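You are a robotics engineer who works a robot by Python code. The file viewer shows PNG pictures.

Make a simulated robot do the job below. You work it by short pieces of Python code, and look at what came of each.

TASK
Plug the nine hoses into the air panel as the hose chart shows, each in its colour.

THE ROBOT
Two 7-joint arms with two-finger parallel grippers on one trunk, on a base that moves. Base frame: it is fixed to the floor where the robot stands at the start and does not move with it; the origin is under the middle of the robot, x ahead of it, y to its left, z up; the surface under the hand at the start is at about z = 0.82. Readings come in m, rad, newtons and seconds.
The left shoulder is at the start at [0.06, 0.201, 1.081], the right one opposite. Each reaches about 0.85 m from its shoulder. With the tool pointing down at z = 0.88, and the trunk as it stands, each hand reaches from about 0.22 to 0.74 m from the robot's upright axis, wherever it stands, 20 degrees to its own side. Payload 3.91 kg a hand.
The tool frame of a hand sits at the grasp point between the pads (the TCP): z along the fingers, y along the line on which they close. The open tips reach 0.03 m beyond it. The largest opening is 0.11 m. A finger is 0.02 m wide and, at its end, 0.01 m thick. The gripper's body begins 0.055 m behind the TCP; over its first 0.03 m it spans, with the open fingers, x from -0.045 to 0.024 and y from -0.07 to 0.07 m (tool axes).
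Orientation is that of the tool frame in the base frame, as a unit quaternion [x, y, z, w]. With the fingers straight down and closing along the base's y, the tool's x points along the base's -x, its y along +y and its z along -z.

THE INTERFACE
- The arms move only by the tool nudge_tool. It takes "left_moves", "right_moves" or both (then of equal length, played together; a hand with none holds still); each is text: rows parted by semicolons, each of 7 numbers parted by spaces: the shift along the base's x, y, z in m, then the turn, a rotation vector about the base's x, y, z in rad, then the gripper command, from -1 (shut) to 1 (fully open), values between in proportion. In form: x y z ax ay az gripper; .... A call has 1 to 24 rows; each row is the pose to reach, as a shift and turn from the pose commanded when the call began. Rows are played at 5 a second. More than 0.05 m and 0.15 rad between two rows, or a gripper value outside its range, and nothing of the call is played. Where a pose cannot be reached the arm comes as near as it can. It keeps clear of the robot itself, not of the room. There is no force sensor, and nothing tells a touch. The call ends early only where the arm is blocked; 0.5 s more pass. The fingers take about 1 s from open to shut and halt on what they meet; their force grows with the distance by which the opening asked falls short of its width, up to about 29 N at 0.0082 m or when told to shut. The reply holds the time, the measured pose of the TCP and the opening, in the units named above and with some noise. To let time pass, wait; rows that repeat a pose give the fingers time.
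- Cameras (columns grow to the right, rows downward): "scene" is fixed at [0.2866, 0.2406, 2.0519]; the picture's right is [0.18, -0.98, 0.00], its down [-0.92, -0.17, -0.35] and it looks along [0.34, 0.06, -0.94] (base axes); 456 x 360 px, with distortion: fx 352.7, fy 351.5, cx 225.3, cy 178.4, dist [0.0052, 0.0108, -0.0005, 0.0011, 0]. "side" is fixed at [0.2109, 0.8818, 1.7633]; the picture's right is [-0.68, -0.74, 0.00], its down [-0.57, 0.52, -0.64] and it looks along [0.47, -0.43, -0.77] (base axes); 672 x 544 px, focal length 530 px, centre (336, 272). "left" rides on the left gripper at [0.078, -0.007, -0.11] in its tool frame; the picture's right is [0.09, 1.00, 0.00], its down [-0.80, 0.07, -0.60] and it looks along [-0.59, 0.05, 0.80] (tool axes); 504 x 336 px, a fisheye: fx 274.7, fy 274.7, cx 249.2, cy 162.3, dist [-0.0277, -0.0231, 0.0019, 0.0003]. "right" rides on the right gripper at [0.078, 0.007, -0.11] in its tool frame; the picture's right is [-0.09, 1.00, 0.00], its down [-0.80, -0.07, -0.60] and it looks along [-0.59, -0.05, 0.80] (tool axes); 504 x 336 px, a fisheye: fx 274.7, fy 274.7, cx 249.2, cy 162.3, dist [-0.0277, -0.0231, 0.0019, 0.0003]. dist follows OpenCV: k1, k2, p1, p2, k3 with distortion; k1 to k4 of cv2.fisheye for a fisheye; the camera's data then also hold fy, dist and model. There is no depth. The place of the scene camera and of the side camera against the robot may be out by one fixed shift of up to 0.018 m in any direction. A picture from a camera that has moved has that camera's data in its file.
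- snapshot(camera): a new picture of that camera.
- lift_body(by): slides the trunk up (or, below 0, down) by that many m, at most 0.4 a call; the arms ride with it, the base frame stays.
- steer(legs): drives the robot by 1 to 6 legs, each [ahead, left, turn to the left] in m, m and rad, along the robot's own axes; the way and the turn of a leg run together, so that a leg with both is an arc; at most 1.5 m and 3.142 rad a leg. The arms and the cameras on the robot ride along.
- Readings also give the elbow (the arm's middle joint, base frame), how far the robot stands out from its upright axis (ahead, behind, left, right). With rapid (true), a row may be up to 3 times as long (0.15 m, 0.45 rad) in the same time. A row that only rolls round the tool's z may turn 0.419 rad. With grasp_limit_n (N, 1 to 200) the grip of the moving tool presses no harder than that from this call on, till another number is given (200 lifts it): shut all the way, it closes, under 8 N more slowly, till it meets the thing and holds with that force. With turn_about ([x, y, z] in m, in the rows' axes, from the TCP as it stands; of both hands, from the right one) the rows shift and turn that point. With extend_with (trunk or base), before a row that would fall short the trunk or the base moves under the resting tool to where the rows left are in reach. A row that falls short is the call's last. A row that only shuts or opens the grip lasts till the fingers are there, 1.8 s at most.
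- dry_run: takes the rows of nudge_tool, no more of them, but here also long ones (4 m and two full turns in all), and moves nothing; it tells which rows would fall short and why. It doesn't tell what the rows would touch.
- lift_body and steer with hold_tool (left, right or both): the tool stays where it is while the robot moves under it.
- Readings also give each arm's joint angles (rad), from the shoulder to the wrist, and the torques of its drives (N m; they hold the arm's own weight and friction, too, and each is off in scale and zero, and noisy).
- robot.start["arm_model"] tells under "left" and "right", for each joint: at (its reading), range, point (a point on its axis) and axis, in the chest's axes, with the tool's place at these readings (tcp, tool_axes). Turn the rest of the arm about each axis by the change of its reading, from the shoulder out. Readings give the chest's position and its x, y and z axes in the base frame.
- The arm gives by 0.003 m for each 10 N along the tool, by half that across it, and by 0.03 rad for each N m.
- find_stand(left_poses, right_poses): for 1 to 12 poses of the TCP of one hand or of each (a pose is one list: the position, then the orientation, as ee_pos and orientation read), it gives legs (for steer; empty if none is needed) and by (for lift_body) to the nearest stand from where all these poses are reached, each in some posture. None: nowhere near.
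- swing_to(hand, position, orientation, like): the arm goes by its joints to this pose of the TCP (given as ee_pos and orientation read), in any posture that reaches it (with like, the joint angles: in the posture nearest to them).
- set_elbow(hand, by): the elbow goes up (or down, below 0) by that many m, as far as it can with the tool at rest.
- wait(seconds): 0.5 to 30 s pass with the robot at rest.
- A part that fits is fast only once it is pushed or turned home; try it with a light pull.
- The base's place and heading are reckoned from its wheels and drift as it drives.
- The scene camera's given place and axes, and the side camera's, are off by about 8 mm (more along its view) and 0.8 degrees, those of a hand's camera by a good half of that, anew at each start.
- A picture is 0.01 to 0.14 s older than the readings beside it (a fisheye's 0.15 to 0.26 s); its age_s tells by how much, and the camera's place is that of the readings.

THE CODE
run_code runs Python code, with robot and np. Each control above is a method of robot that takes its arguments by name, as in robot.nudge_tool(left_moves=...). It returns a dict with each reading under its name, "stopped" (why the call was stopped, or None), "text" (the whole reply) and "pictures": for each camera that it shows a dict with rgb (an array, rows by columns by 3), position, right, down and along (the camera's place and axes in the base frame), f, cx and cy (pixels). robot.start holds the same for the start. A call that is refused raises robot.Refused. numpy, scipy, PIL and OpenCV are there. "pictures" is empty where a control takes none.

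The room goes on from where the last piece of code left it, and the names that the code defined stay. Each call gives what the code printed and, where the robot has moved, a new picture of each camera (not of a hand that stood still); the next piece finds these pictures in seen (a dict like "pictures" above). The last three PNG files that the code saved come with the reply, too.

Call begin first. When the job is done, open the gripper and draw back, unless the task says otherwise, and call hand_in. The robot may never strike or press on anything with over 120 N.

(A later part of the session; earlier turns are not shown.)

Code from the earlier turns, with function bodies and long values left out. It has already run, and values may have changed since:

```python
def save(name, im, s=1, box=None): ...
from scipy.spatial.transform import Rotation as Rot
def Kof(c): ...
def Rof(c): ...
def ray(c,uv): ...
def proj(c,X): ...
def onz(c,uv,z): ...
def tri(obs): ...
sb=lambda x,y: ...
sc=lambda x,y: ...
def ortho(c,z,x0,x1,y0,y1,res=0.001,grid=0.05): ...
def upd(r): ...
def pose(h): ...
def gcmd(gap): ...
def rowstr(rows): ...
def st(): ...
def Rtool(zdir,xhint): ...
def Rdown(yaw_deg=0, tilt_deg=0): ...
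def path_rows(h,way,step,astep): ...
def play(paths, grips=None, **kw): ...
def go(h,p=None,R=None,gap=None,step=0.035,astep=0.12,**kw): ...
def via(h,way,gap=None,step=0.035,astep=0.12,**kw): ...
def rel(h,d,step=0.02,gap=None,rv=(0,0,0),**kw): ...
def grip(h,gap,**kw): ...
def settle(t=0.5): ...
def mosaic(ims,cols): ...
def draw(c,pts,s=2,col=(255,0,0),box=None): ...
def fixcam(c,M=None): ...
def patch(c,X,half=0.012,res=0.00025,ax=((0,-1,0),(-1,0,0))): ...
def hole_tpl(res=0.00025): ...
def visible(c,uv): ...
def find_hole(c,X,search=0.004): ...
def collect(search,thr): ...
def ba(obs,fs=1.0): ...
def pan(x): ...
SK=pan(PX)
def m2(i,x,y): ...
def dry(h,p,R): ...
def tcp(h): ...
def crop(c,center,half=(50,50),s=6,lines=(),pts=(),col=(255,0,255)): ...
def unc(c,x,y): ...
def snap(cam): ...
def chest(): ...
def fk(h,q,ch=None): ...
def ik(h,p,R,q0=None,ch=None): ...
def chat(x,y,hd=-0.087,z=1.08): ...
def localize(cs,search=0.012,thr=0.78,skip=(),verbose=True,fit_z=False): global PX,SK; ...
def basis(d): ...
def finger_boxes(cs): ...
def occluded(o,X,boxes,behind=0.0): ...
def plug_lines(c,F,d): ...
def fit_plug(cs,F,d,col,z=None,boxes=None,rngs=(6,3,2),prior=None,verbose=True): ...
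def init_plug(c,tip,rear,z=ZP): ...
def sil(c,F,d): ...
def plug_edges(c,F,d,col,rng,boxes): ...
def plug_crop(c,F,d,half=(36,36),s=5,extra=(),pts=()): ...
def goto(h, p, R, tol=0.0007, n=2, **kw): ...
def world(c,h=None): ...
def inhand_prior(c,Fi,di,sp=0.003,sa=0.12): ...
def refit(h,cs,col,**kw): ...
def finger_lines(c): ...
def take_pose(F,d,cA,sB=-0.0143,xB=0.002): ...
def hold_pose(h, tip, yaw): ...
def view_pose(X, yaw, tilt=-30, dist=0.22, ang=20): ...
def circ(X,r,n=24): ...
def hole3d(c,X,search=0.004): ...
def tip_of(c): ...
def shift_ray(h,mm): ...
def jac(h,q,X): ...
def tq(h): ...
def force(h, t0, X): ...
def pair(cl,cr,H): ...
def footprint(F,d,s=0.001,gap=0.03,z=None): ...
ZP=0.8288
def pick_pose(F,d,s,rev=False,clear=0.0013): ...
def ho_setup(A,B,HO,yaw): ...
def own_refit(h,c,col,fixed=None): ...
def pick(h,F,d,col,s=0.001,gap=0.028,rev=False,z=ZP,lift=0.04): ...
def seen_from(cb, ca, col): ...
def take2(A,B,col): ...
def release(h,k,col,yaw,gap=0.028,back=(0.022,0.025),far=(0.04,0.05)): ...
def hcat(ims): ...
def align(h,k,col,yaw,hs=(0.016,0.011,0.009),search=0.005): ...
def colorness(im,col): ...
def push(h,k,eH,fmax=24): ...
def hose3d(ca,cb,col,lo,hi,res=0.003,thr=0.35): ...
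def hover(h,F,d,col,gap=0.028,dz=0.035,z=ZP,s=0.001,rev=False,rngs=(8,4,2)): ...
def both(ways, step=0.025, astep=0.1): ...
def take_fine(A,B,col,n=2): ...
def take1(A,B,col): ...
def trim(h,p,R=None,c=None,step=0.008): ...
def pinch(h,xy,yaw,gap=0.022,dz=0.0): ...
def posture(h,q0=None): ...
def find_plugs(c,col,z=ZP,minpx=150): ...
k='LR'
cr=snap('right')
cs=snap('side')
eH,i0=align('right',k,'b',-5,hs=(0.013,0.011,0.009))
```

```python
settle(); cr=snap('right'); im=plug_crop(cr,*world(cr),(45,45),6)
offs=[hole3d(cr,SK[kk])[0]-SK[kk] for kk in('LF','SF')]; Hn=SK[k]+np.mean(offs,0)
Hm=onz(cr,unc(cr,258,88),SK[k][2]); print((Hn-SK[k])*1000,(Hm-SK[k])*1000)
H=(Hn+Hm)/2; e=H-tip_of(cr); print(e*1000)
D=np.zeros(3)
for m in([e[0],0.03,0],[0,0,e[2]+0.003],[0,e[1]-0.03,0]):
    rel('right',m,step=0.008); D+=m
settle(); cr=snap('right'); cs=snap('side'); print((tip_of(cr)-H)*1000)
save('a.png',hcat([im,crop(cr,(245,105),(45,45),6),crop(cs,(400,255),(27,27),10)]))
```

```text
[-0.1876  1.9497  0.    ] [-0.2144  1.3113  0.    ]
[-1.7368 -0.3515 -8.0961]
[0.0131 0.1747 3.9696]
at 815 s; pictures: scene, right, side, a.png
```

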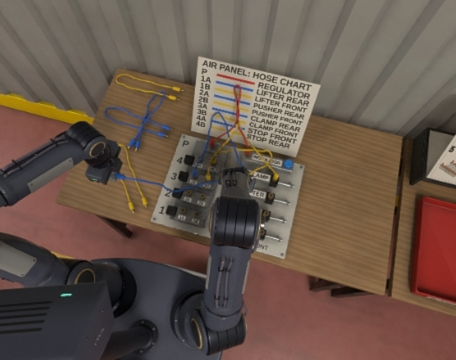

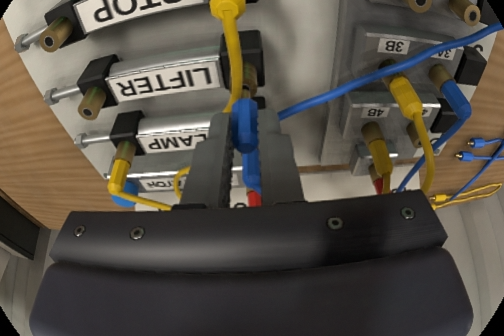

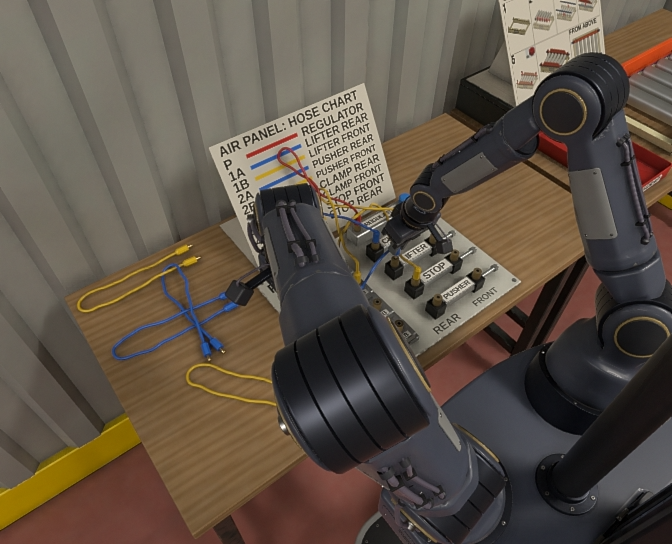

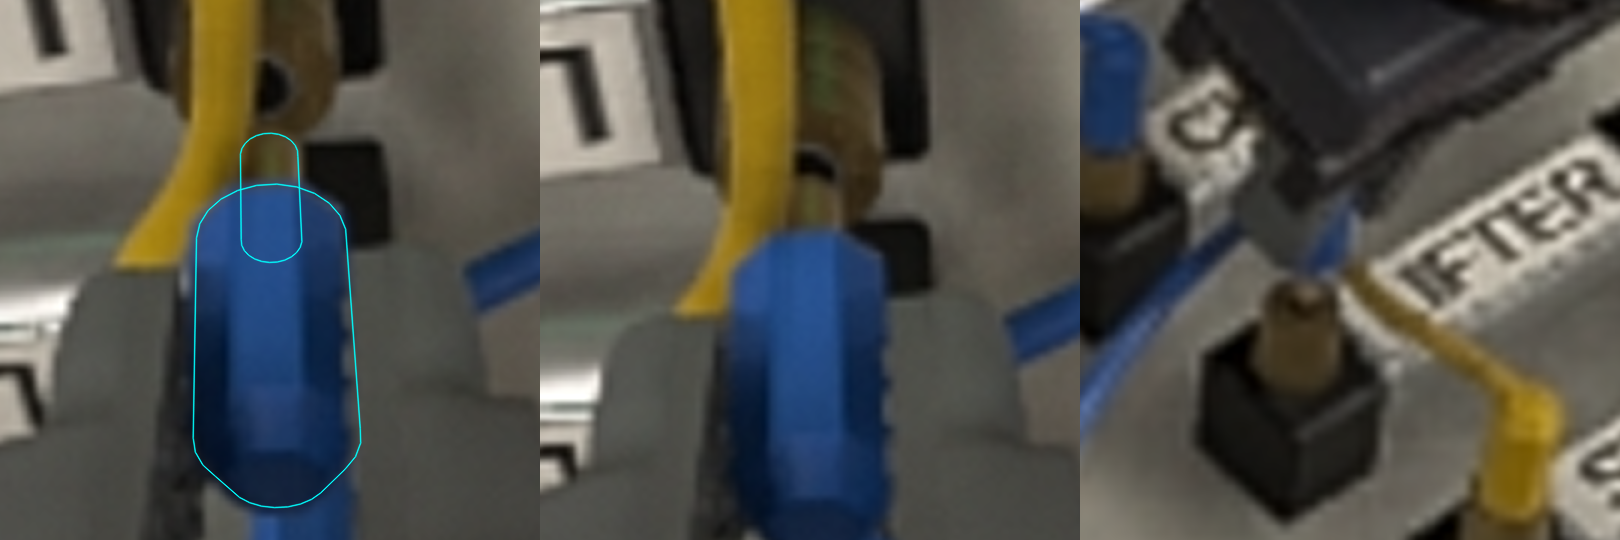

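```python
ok,i1=push('right',k,(np.array([0,0,-0.0035]),H)); cs=snap('side'); save('a.png',hcat([i1,crop(cs,(400,258),(24,24),5)]),1.5)
```

```text
-4:-2.5/1N -8:-6.7/-3N -14:-9.9/-13N -17:-10.9/-17N -20:-12.7/-21N -23:-14.6/-18N -26:-15.1/-26N lateral [0.9 3.8]
eased [-3.7  2.3 -3. ] seat depth -14.8 OK
at 828 s; pictures: scene, right, side, a.png
```

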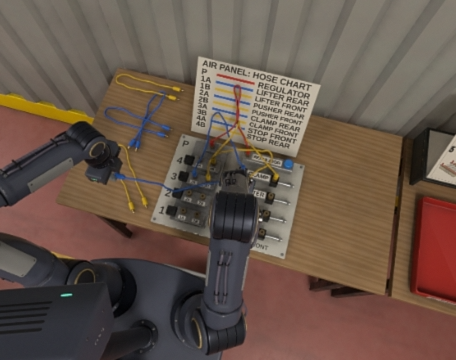

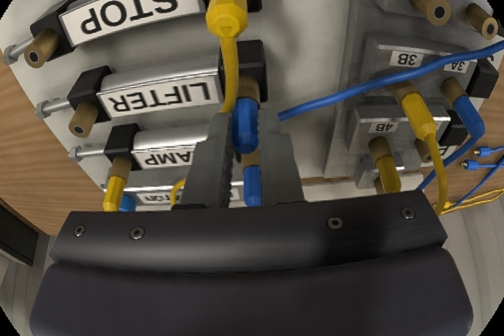

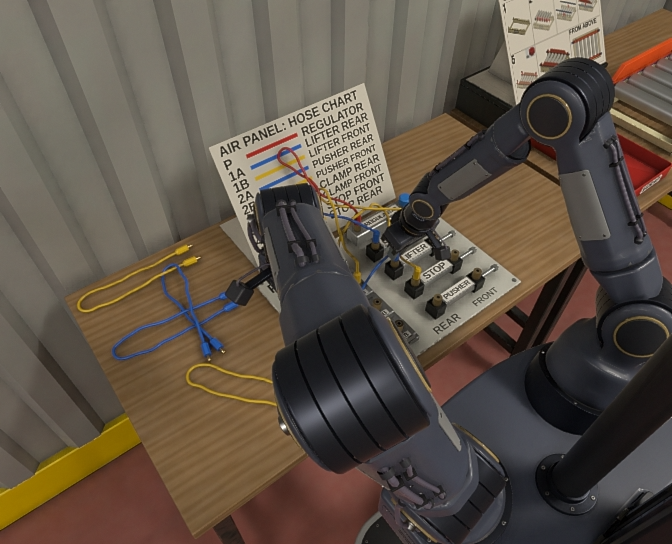

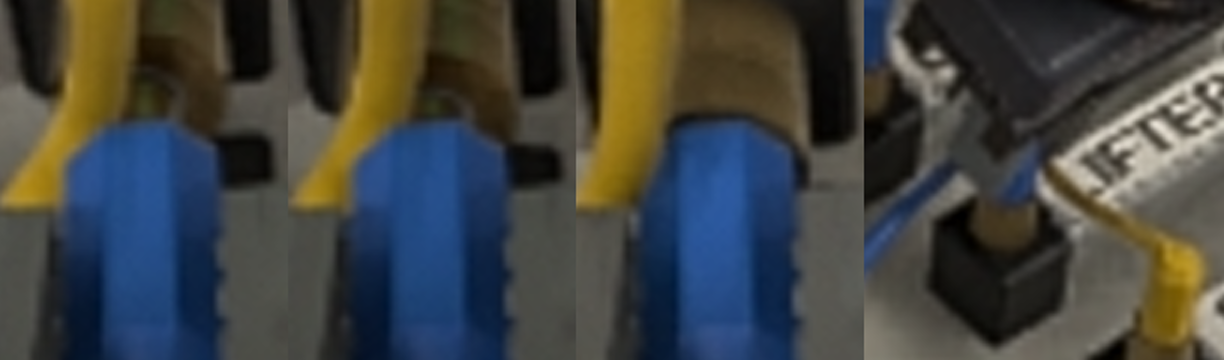

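```python
i2=release('right',k,'b',-5,back=(0.012,0.035),far=(0.025,0.07)); go('right',[0.56,0.30,1.11],Rdown(-20,10)); posture('right')
im2=ho_setup('left','right',np.array([0.58,0.64,1.07]),-95); im3=take1('left','right','b')
save('a.png',hcat([i2,im2[:,360:],im3])); st()
```

```text
posture right [-0.271, 0.354, 0.127, 1.77, -0.262, 1.309, 0.787]
seen shift mm [-0.  -1.9  1.6]
B off mm [-1.7 -0.3  4.7]
seen shift mm [-0.  -1.4  3.1]
B off mm [-0.7  0.6  1. ]
in B [ 6.2957  0.     43.2241]
left [0.58   0.6423 1.0917] z [-0.001 -0.001 -1.   ] x [ 0.09   0.996 -0.001] gap 0.0138 q [ 0.18  0.13  0.34  1.98 -0.43  1.13 -1.21]
right [0.5758 0.5981 1.0758] z [ 0.085  0.945 -0.315] x [0.029 0.314 0.949] gap 0.0316 q [-0.12  0.85  0.52  1.97  1.6   0.42  0.46]
t 849.4 base [0.1937, 0.4528, -0.095] chest [0.1933, 0.4529, 1.1192]
at 849 s; pictures: scene, right, left, side, a.png
```

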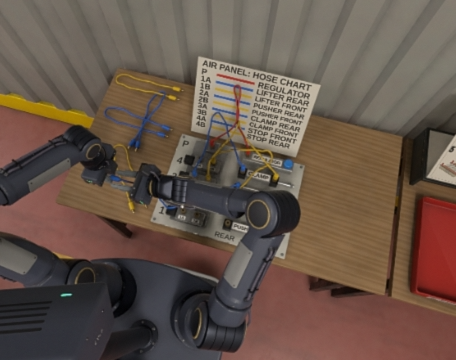

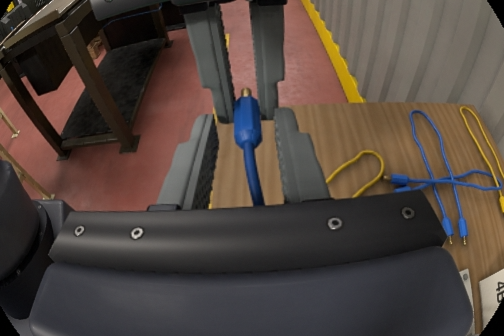

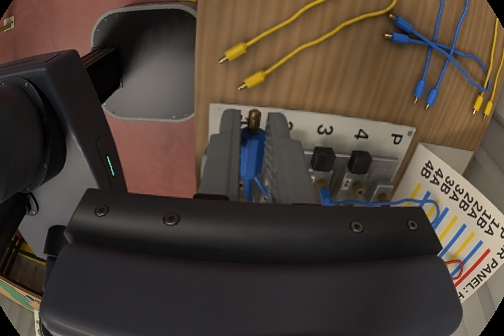

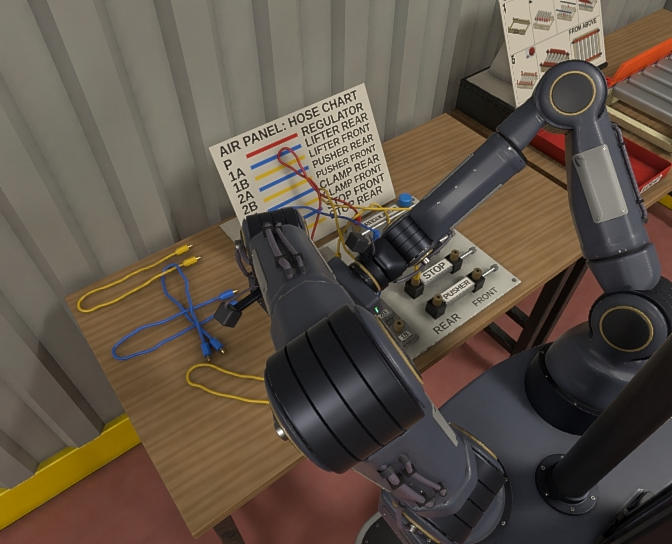

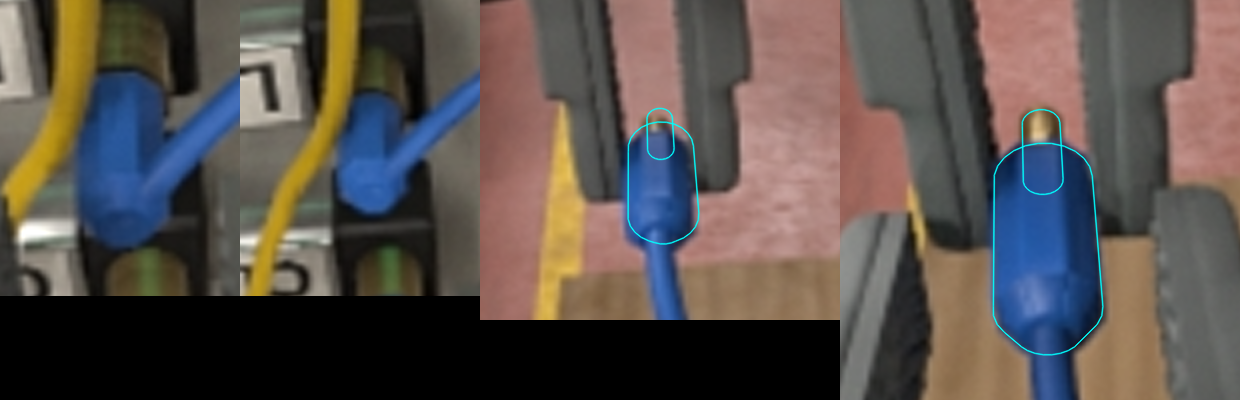

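```python
im=take2('left','right','b'); k='1A'
go('left',[0.62,0.86,1.08],Rdown(-60))
via('right',[hold_pose('right',[0.62,0.48,1.17],-45),hold_pose('right',[0.70,0.33,1.20],-35),hold_pose('right',[0.68,0.33,1.10],-35),hold_pose('right',SK[k]+[0.02,-0.02,0.10],-40),hold_pose('right',SK[k]+[0,0,0.04],-40)],step=0.025,astep=0.1)
settle(); st()
```

```text
gap 0.0137
own refit mm [-0.18 -0.94 -0.13]
(array([ 0.0061, -0.0009,  0.0431]), array([0.312 , 0.    , 0.9501]))
left [0.6199 0.8579 1.0814] z [ 0.001 -0.003 -1.   ] x [-0.498  0.867 -0.003] gap 0.0696 q [ 0.5   0.21  0.03  1.66 -0.35  1.14 -1.31]
right [0.5593 0.4416 0.9819] z [ 0.241 -0.198 -0.95 ] x [-0.726  0.614 -0.312] gap 0.0137 q [-1.08  0.78 -0.35  1.94 -0.49  0.7   1.78]
t 866.2 base [0.1937, 0.4528, -0.095] chest [0.1927, 0.4538, 1.1201]
at 866 s; pictures: scene, right, left, side
```

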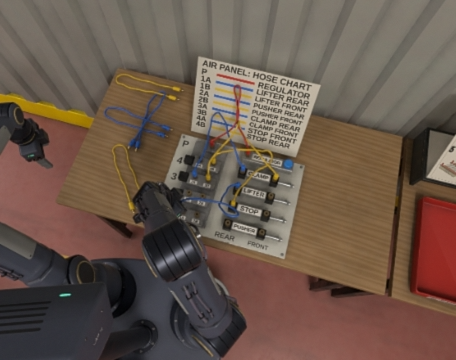

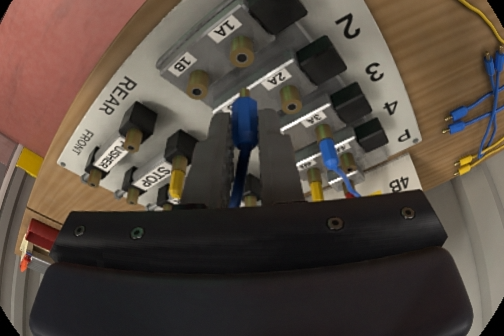

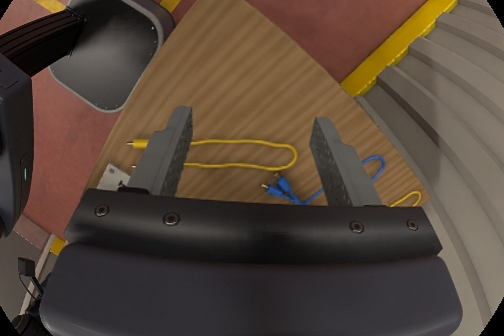

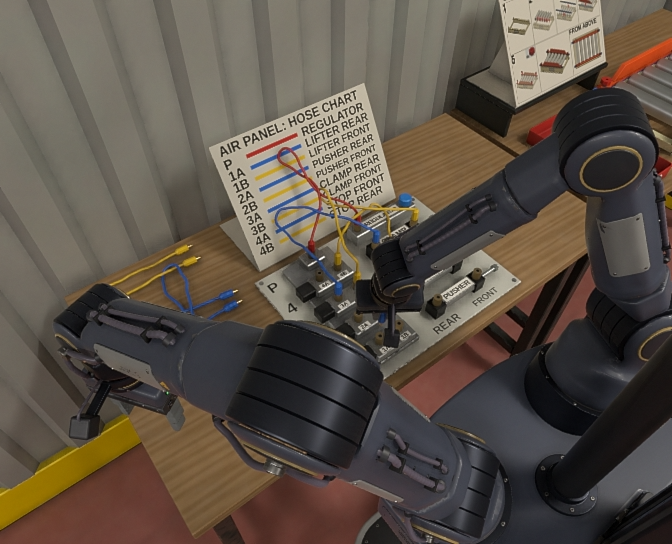

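```python
eH,i0=align('right',k,'b',-40); ok,i1=push('right',k,eH)
if ok:
    i2=release('right',k,'b',-40,back=(0.02,0.03),far=(0.03,0.07)); via('right',[([0.50,0.44,1.12],None),([0.50,0.10,1.14],Rdown(-5,0))]); posture('right'); settle(1)
    save('a.png',hcat([i0,i1,i2]))
else: save('a.png',hcat([i0,i1]))
```

```text
own refit mm [0.02 0.2  0.02]
hole off [0.8 0.5 0. ] score 0.84 rel [ -1.    1.3 -16.1] lean [ 0.004  0.002 -1.   ]
hole off [-0.2  1.   0. ] score 0.83 rel [ -0.9   1.1 -16.5] lean [ 0.003  0.003 -1.   ]
hole off [0.1 0.4 0. ] score 0.82 rel [ -0.8   0.5 -16. ] lean [ 0.003  0.003 -1.   ]
-4:-3.4/0N -8:-6.8/-5N -14:-10.4/-12N -17:-13.9/-11N -20:-14.6/-16N -23:-14.4/-24N -26:-15.6/-33N lateral [0.4 3.6]
eased [-2.3 -2.2  0. ] seat depth -15.0 OK
posture right [0.155, -0.065, 0.024, 1.901, -0.365, 1.278, -0.038]
at 888 s; pictures: scene, right, side, a.png
```

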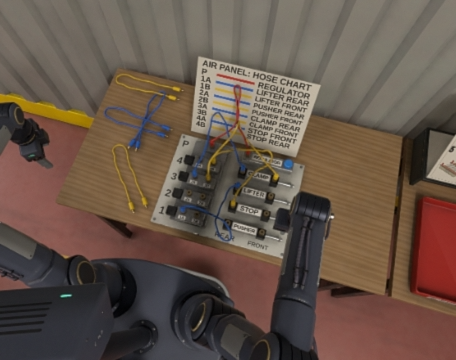

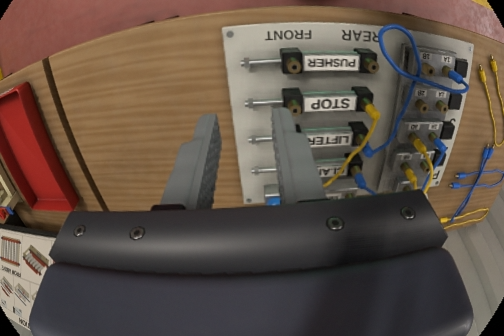

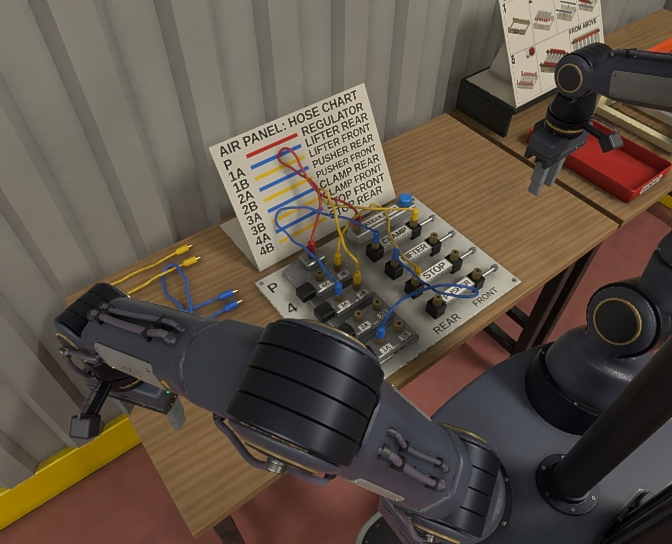

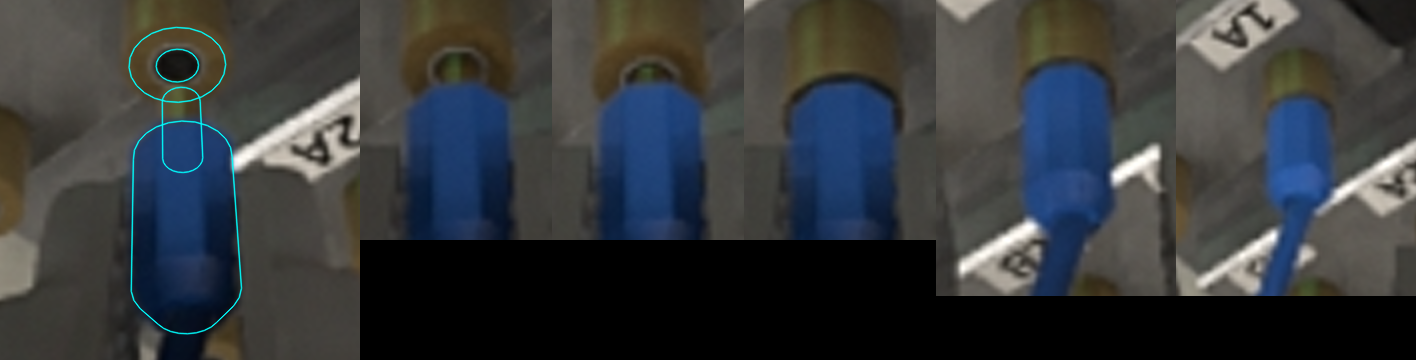

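```python
cs=snap('side'); cc=snap('scene')
for a,b in(((478,292),(226,241)),((415,290),(217,219))): print(tri([(cs,a),(cc,b)]))
go('left',[0.60,0.64,0.96],Rdown(20,0),gap=0.09); settle(); cl=snap('left'); PLs=find_plugs(cl,'y')
F,d=min([x for x in PLs if x[0][0]<0.65 and x[0][1]>0.54],key=lambda x:x[0][1]); F,d,i0=hover('left',F,d,'y'); save('a.png',i0,1.5); st()
```

```text
(array([0.4693, 0.2622, 0.9662]), [array([-0.3, -0.2]), array([0. , 0.2])])
(array([0.5618, 0.3104, 0.9133]), [array([6.4, 4.1]), array([-0.5, -4.6])])
blob [0.5769 0.5821 0.8288] [-0.85 -0.52  0.  ] 533 hose 1.00/0.01
blob [0.5512 0.6236 0.8288] [-0.83 -0.56 -0.  ] 521 hose 1.00/0.06
blob [0.4915 0.7008 0.8288] [-0.08 -1.    0.  ] 202 hose 0.65/0.21
plug F [0.5753 0.5802 0.8288] d [-0.856 -0.518  0.   ] edges [34] rms 0.13 bias 0.09
left [0.579  0.581  0.8872] z [-0.007 -0.006 -1.   ] x [-0.854 -0.52   0.009] gap 0.0276 q [-0.25  0.71 -0.21  2.13 -0.55  0.4   1.25]
right [0.496  0.0982 1.1414] z [-0.002 -0.004 -1.   ] x [-0.996  0.084  0.002] gap 0.0289 q [ 0.16 -0.07  0.02  1.9  -0.36  1.28 -0.04]
t 893.6 base [0.1937, 0.4528, -0.095] chest [0.1926, 0.4514, 1.1197]
at 894 s; pictures: scene, left, side, a.png
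```

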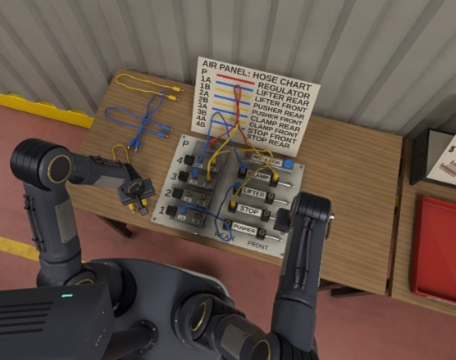

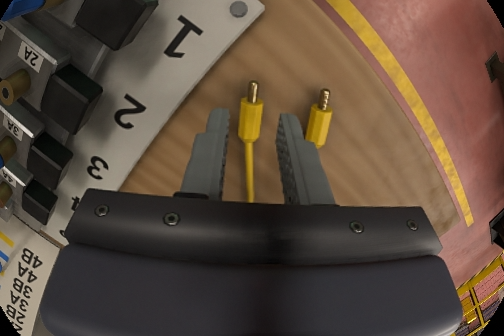

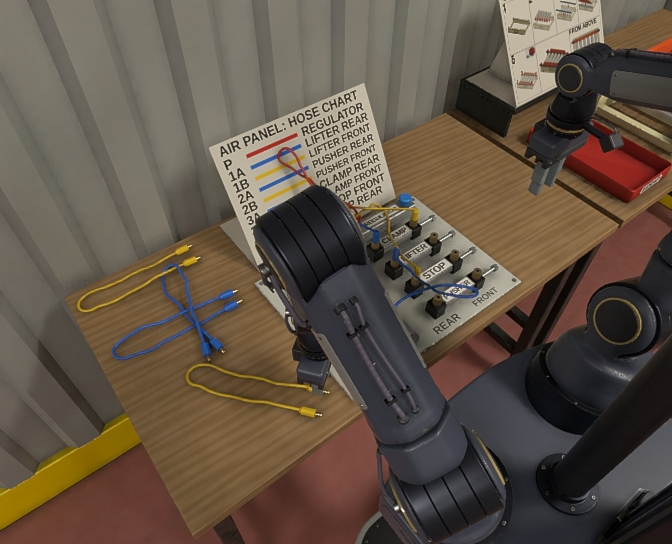

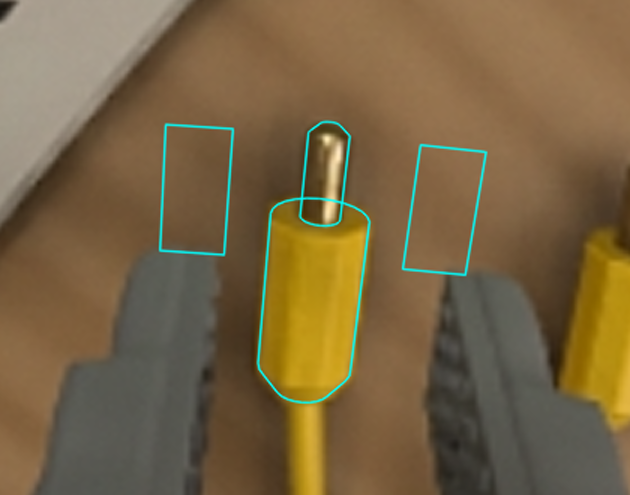

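```python
im=pick('left',F,d,'y')
via('left',[([0.66,0.63,1.03],Rdown(20)),([0.72,0.68,1.20],Rdown(-20)),([0.71,0.70,1.24],Rdown(-95))],step=0.02,astep=0.1); settle()
cs=snap('side'); cc=snap('scene'); save('a.png',hcat([im[:,720:],crop(cc,(120,160),(70,70),3)]))
```

```text
plug F [0.576  0.5809 0.8288] d [-0.855 -0.519 -0.   ] edges [34] rms 0.09 bias 0.19
err mm [-1.  -1.  -0.5] force [-0.4 -0.3  0.4]
own refit mm [ 0.42  0.54 -0.  ]
gap 0.0136 in hand [-0.0006  0.0005  0.0221]
at 908 s; pictures: scene, left, side, a.png
```

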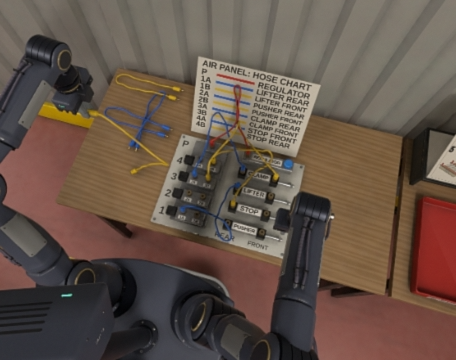

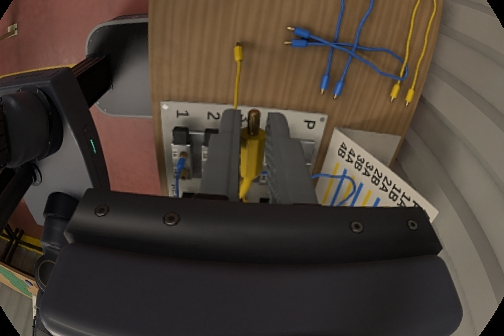

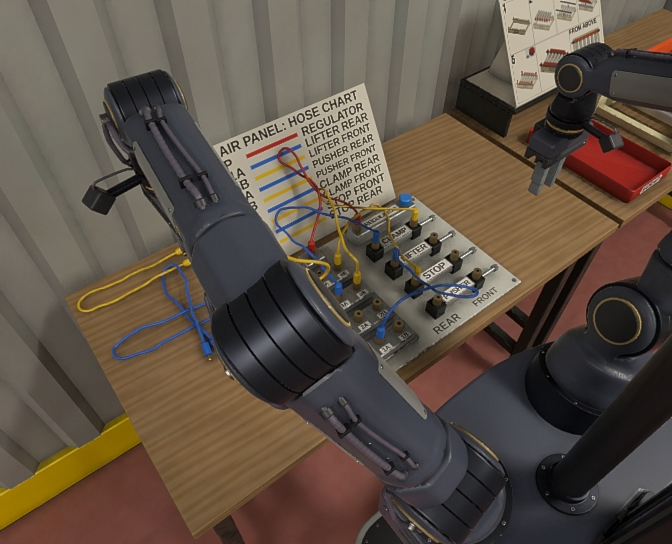

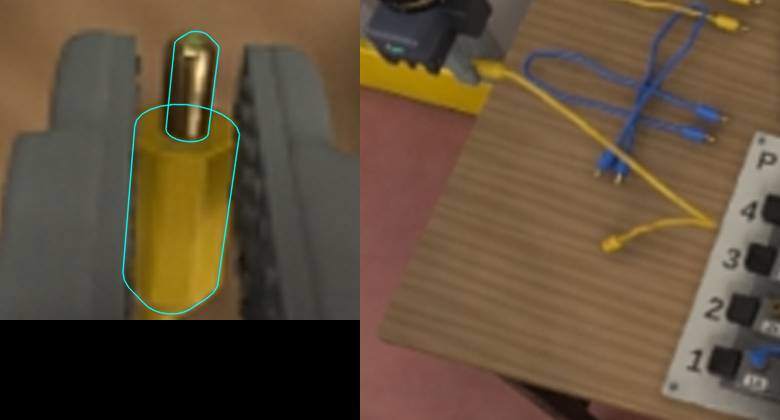

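```python
go('right',[0.56,0.34,1.20],Rdown(-50,40))
im2=ho_setup('left','right',np.array([0.69,0.71,1.18]),-95); im3=take1('left','right','y')
save('a.png',hcat([im2,im3])); st()
```

```text
seen shift mm [-0.  -1.3  2.3]
B off mm [-2.4 -0.4  5.2]
seen shift mm [-0.  -0.8  2. ]
B off mm [0.2 1.1 1.2]
seen shift mm [-0.   0.   1.9]
B off mm [-0.5  0.5  0.2]
in B [ 6.1368  0.     42.5049]
left [0.6891 0.7095 1.2017] z [ 0.006 -0.    -1.   ] x [0.083 0.997 0.   ] gap 0.0136 q [ 0.21  0.3   0.3   1.34 -0.44  1.54 -1.47]
right [0.6843 0.6673 1.1866] z [ 0.083  0.946 -0.313] x [0.018 0.312 0.95 ] gap 0.0314 q [-0.38  0.9   0.4   1.36  0.87  0.57  1.44]
t 920.7 base [0.1937, 0.4528, -0.095] chest [0.1939, 0.4539, 1.1206]
at 921 s; pictures: scene, right, left, side, a.png
```

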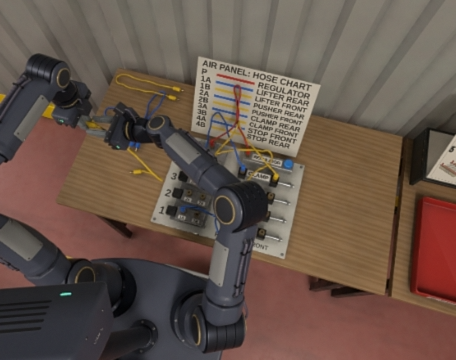

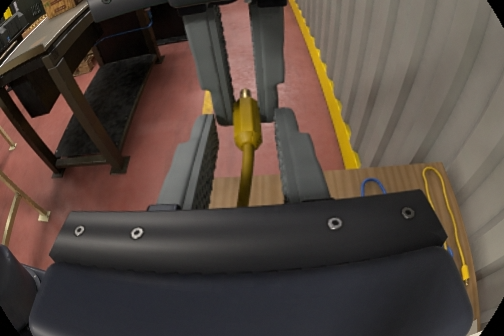

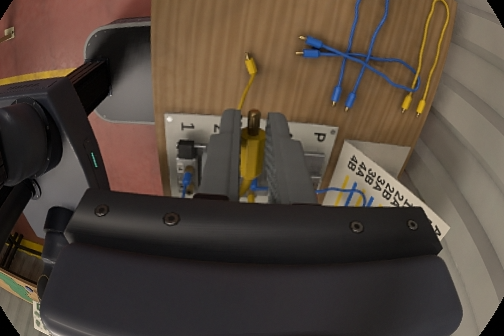

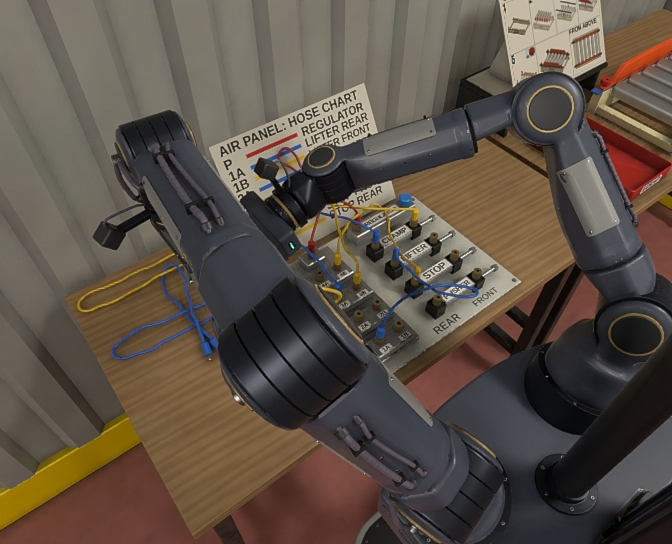

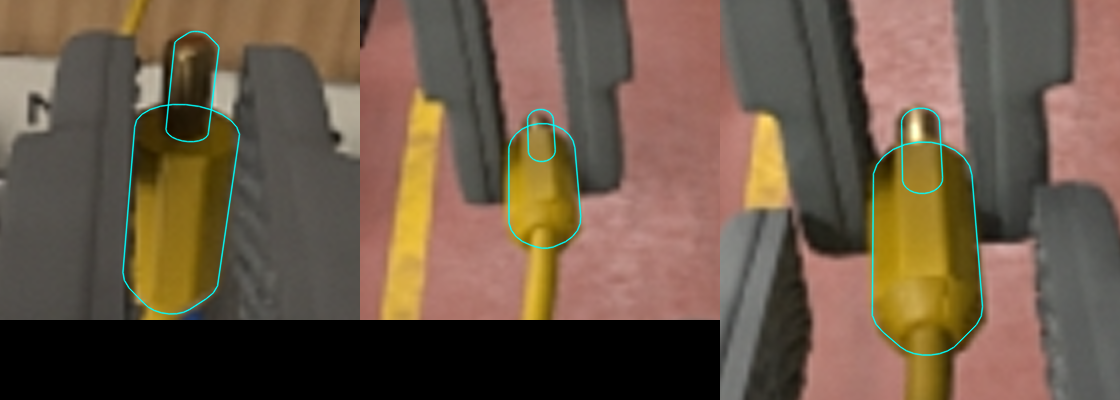

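```python
im=take2('left','right','y')
via('right',[hold_pose('right',[0.63,0.58,1.12],-50),hold_pose('right',[0.59,0.47,1.05],-25)],step=0.025,astep=0.1)
go('left',[0.68,0.70,0.97],Rdown(-90,0),gap=0.09); settle(); cl=snap('left')
PLs=find_plugs(cl,'y'); save('a.png',hcat([im,cl['rgb'][:200,100:400].repeat(2,0).repeat(2,1)])); st()
```

```text
gap 0.0138
own refit mm [ 0.16 -1.03  0.01]
(array([ 0.0063, -0.001 ,  0.0425]), array([0.3103, 0.    , 0.9507]))
blob [0.6777 0.5262 0.8288] [-0.14 -0.99 -0.  ] 528 hose 0.01/0.00
left [0.6789 0.6997 0.9698] z [ 0.003 -0.006 -1.   ] x [ 0.     1.    -0.006] gap 0.0897 q [ 0.32  0.54  0.2   1.76 -0.59  0.88 -1.23]
right [0.5845 0.4732 1.1078] z [ 0.281 -0.13  -0.951] x [-0.86   0.406 -0.309] gap 0.0138 q [-1.06  0.59 -0.25  1.71 -0.45  1.03  1.41]
t 934.4 base [0.1937, 0.4528, -0.095] chest [0.1939, 0.4532, 1.1203]
at 934 s; pictures: scene, right, left, side, a.png
```

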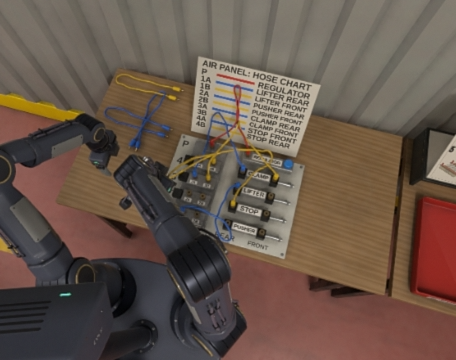

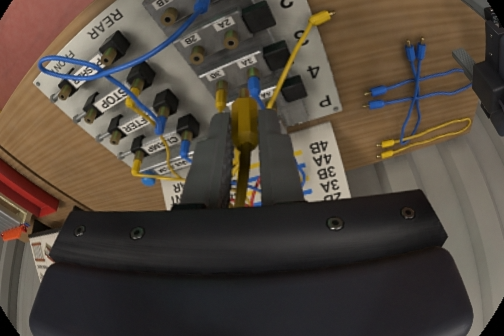

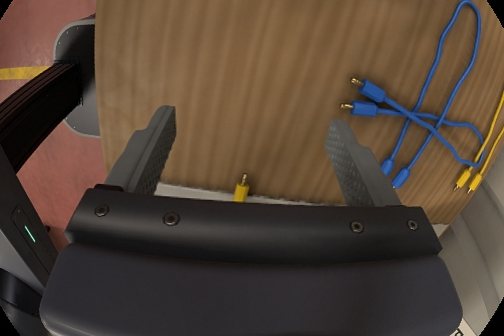

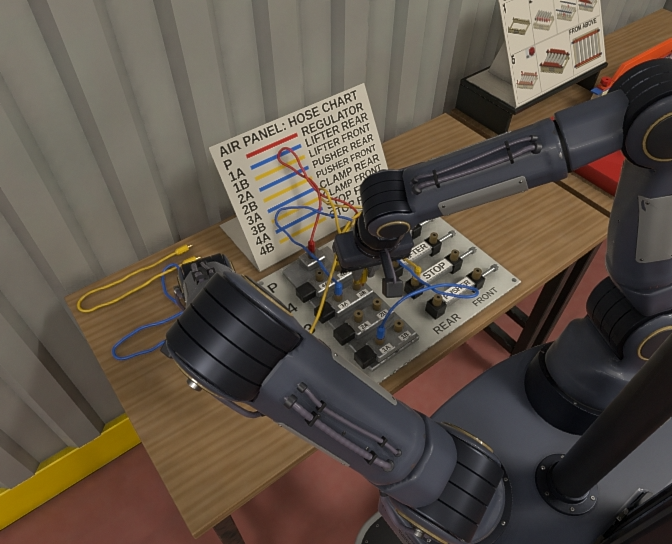

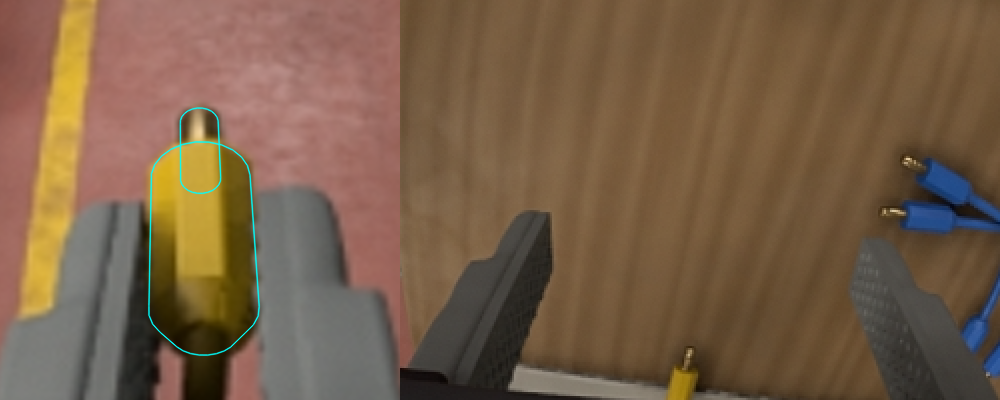

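```python
via('right',[hold_pose('right',[0.59,0.45,1.05],25),hold_pose('right',[0.60,0.37,1.04],45)],step=0.02,astep=0.08)
go('left',[0.68,0.64,0.95],Rdown(-90,0),gap=0.09); settle(); cl=snap('left'); cr=snap('right')
PLs=find_plugs(cl,'y'); save('a.png',hcat([cl['rgb'][:200,100:400].repeat(2,0).repeat(2,1),cr['rgb'][:200,200:500].repeat(2,0).repeat(2,1)])); st()
```

```text
blob [0.6829 0.5495 0.8288] [0.14 0.99 0.  ] 648 hose 0.85/0.04
left [0.6812 0.6393 0.9501] z [-0.003  0.003 -1.   ] x [0.    1.    0.003] gap 0.0897 q [ 0.18  0.64  0.18  1.77 -0.64  0.84 -1.04]
right [0.5953 0.3655 1.0982] z [ 0.22   0.226 -0.949] x [-0.671 -0.671 -0.316] gap 0.0138 q [-0.4   0.31  0.08  1.94 -0.29  0.78 -0.25]
t 940.1 base [0.1937, 0.4528, -0.095] chest [0.1929, 0.4526, 1.1201]
at 941 s; pictures: scene, right, left, side, a.png
```

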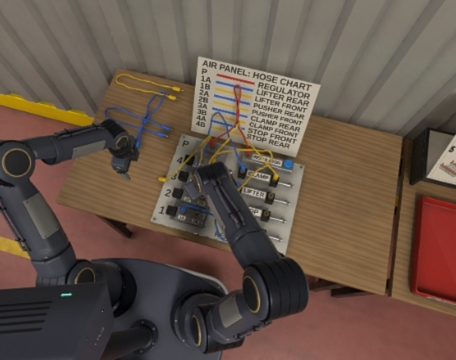

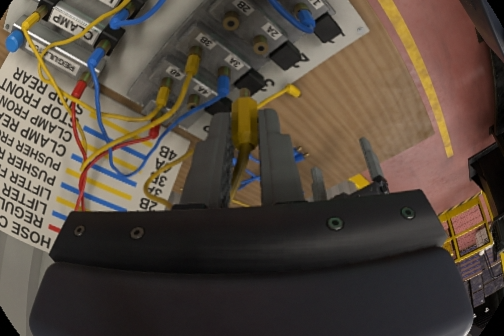

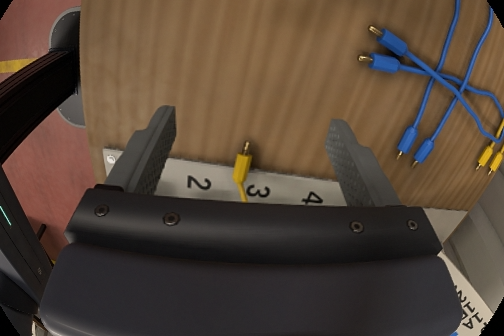

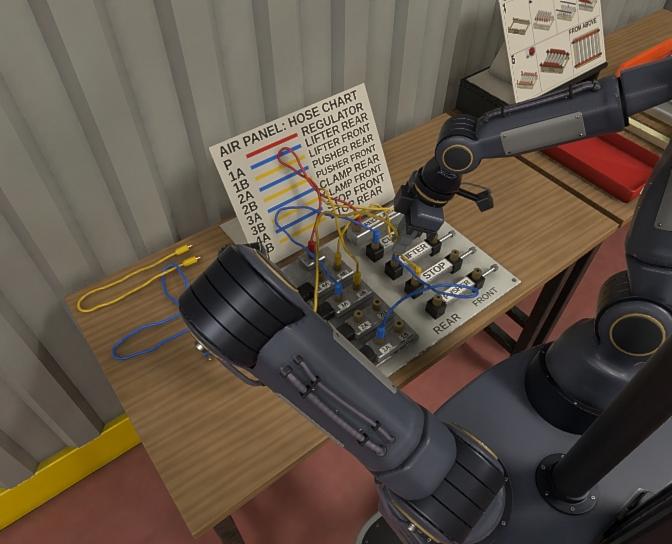

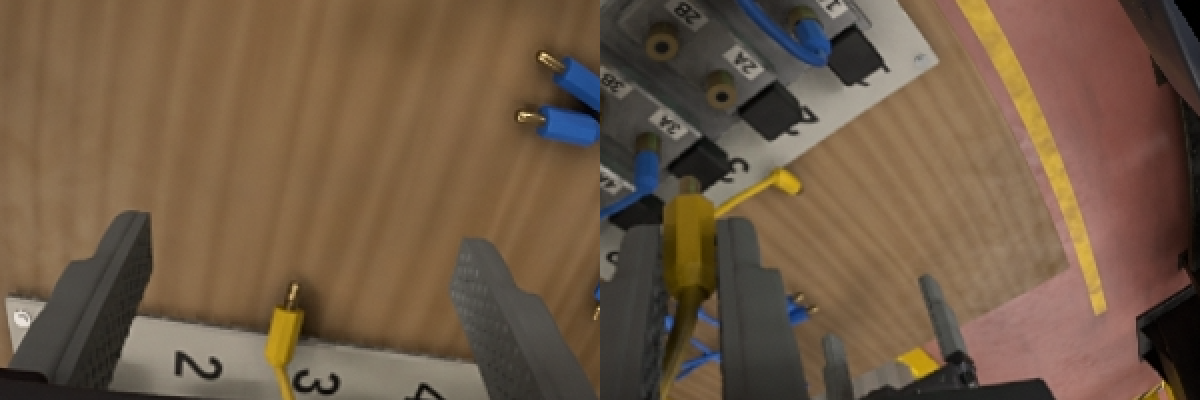

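```python
F,d=PLs[0]; cs_=[]
for p,y in(([0.66,0.575,0.92],-50),([0.70,0.575,0.92],-135)):
    go('left',p,Rdown(y,0),gap=0.09); settle(); cs_.append(snap('left'))
F,d=fit_plug(cs_,F+[0,0.003,0.003],d,'y',rngs=(8,4,2,2))
save('a.png',hcat([plug_crop(c,F,d,(36,36),6) for c in cs_]))
```

```text
plug F [0.6814 0.5535 0.8278] d [ 0.16   0.928 -0.337] edges [38, 38] rms 0.32 bias 0.35
at 951 s; pictures: scene, left, side, a.png
```

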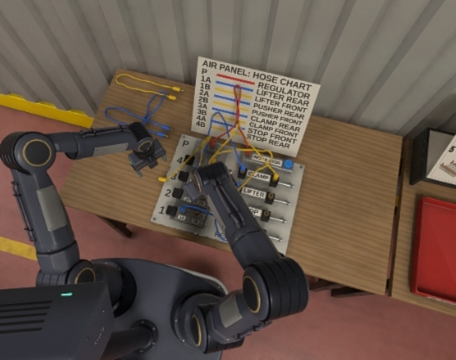

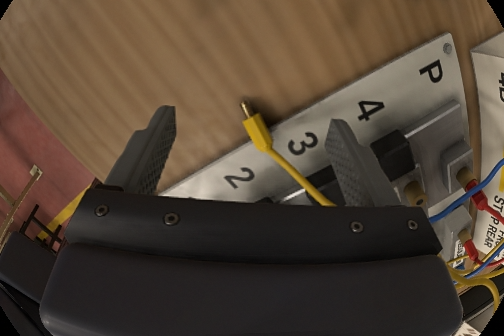

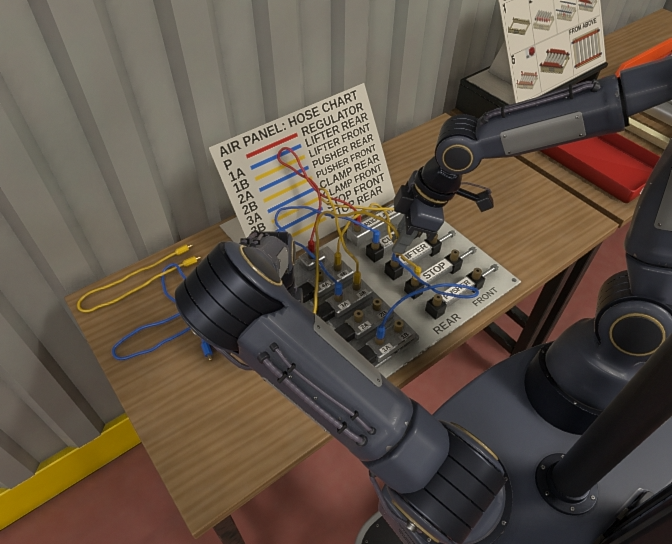

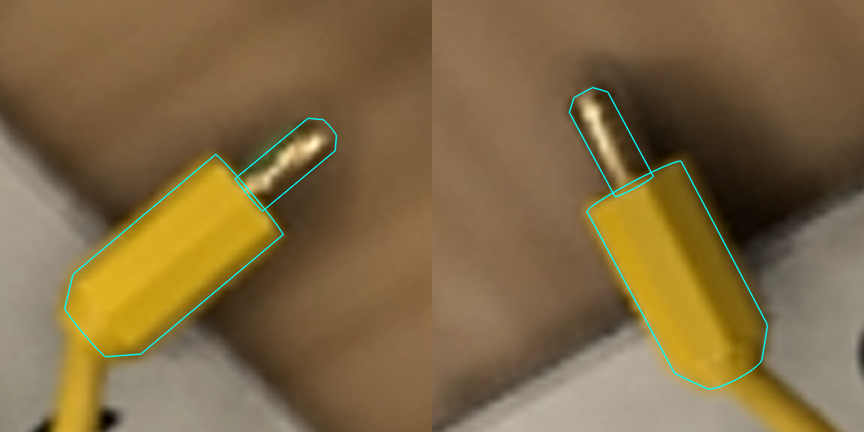

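```python
def relay(h,F,d,to,s=0.001,gap=0.028,dyaw=0):
    F=np.array(F); F[2]=ZP; p,R=pick_pose(F,d,s); go(h,p+[0,0,0.03],R,gap=gap); grip(h,gap); t0=tq(h)
    c=trim(h,p+[0,0,0.0005],R); print(force(h,t0,p).round(1),'gap',grip(h,0.0))
    R2=Rot.from_euler('z',dyaw,degrees=True)*R; q=np.r_[to,p[2]+0.001]
    via(h,[(p+[0,0,0.012],R),(q+[0,0,0.012],R2),(q,R2)],step=0.012); grip(h,gap); rel(h,[0,0,0.035]); settle()
    return snap(h)
c=relay('left',F,d,[0.675,0.62],s=0.002); PLs=find_plugs(c,'y')
F,d,i0=hover('left',*PLs[0],'y'); save('a.png',i0)
```

```text
[-0.3  0.1  0.7] gap 0.0137
blob [0.6696 0.566  0.8288] [0.1 1.  0. ] 514 hose 0.09/0.01
plug F [0.6696 0.5665 0.8288] d [ 0.049  0.999 -0.   ] edges [34] rms 0.10 bias 0.18
at 968 s; pictures: scene, left, side, a.png
```

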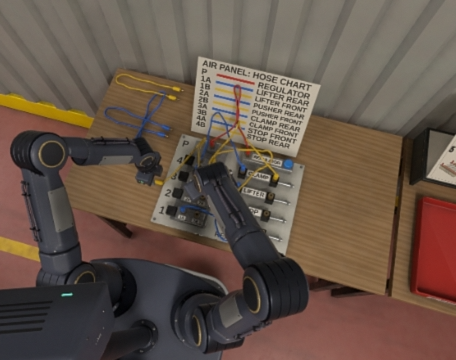

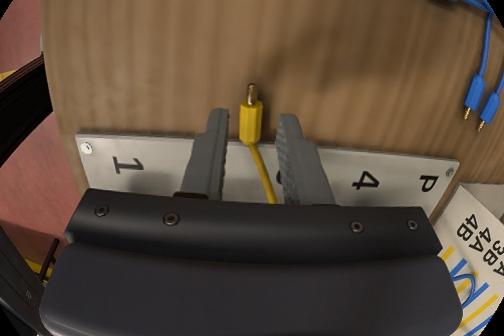

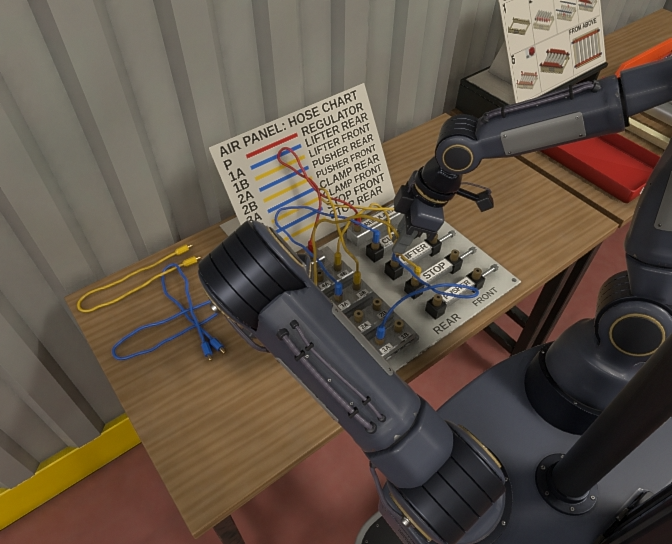

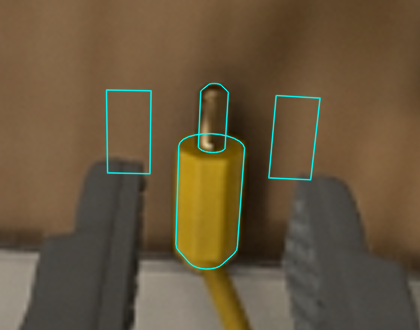

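```python
im=pick('left',F,d,'y'); k='LF'
both([{'right':hold_pose('right',[0.60,0.33,1.11],20),'left':([0.64,0.62,1.06],Rdown(-95))},
      {'right':hold_pose('right',[0.63,0.15,1.07],-5),'left':([0.60,0.54,1.14],Rdown(-95))},
      {'right':hold_pose('right',SK[k]+[-0.01,-0.005,0.045],-5),'left':([0.61,0.50,1.12],Rdown(-95))}])
eH,i0=align('right',k,'y',-5); st(); save('a.png',hcat([im[:,720:],i0]))
```

```text
plug F [0.6696 0.568  0.8288] d [0.056 0.998 0.   ] edges [34] rms 0.12 bias 0.24
err mm [-1.4 -0.4 -0.9] force [-0.1  0.1  0.3]
own refit mm [0.93 0.37 0.  ]
gap 0.0138 in hand [-0.0001  0.0004  0.0217]
own refit mm [0.52 0.14 0.25]
hole off [0.2 1.  0. ] score 0.85 rel [  1.3   0.1 -15.4] lean [ 0.001  0.005 -1.   ]
hole off [0.5 0.3 0. ] score 0.84 rel [  1.6   0.8 -15.5] lean [ 0.     0.004 -1.   ]
hole off [-0.3  0.9  0. ] score 0.85 rel [ -0.    0.7 -13.4] lean [ 0.001  0.005 -1.   ]
left [0.6101 0.4988 1.1183] z [-0.001 -0.001 -1.   ] x [ 0.089  0.996 -0.001] gap 0.0138 q [-0.16  0.4   0.4   1.73 -0.47  1.26 -0.82]
right [0.6679 0.1433 0.9489] z [ 0.309 -0.024 -0.951] x [-0.947  0.087 -0.31 ] gap 0.0138 q [-0.08  0.58 -0.27  1.88 -0.41  0.35  0.18]
t 984.1 base [0.1937, 0.4528, -0.095] chest [0.1927, 0.4529, 1.1188]
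at 984 s; pictures: scene, right, left, side, a.png
```

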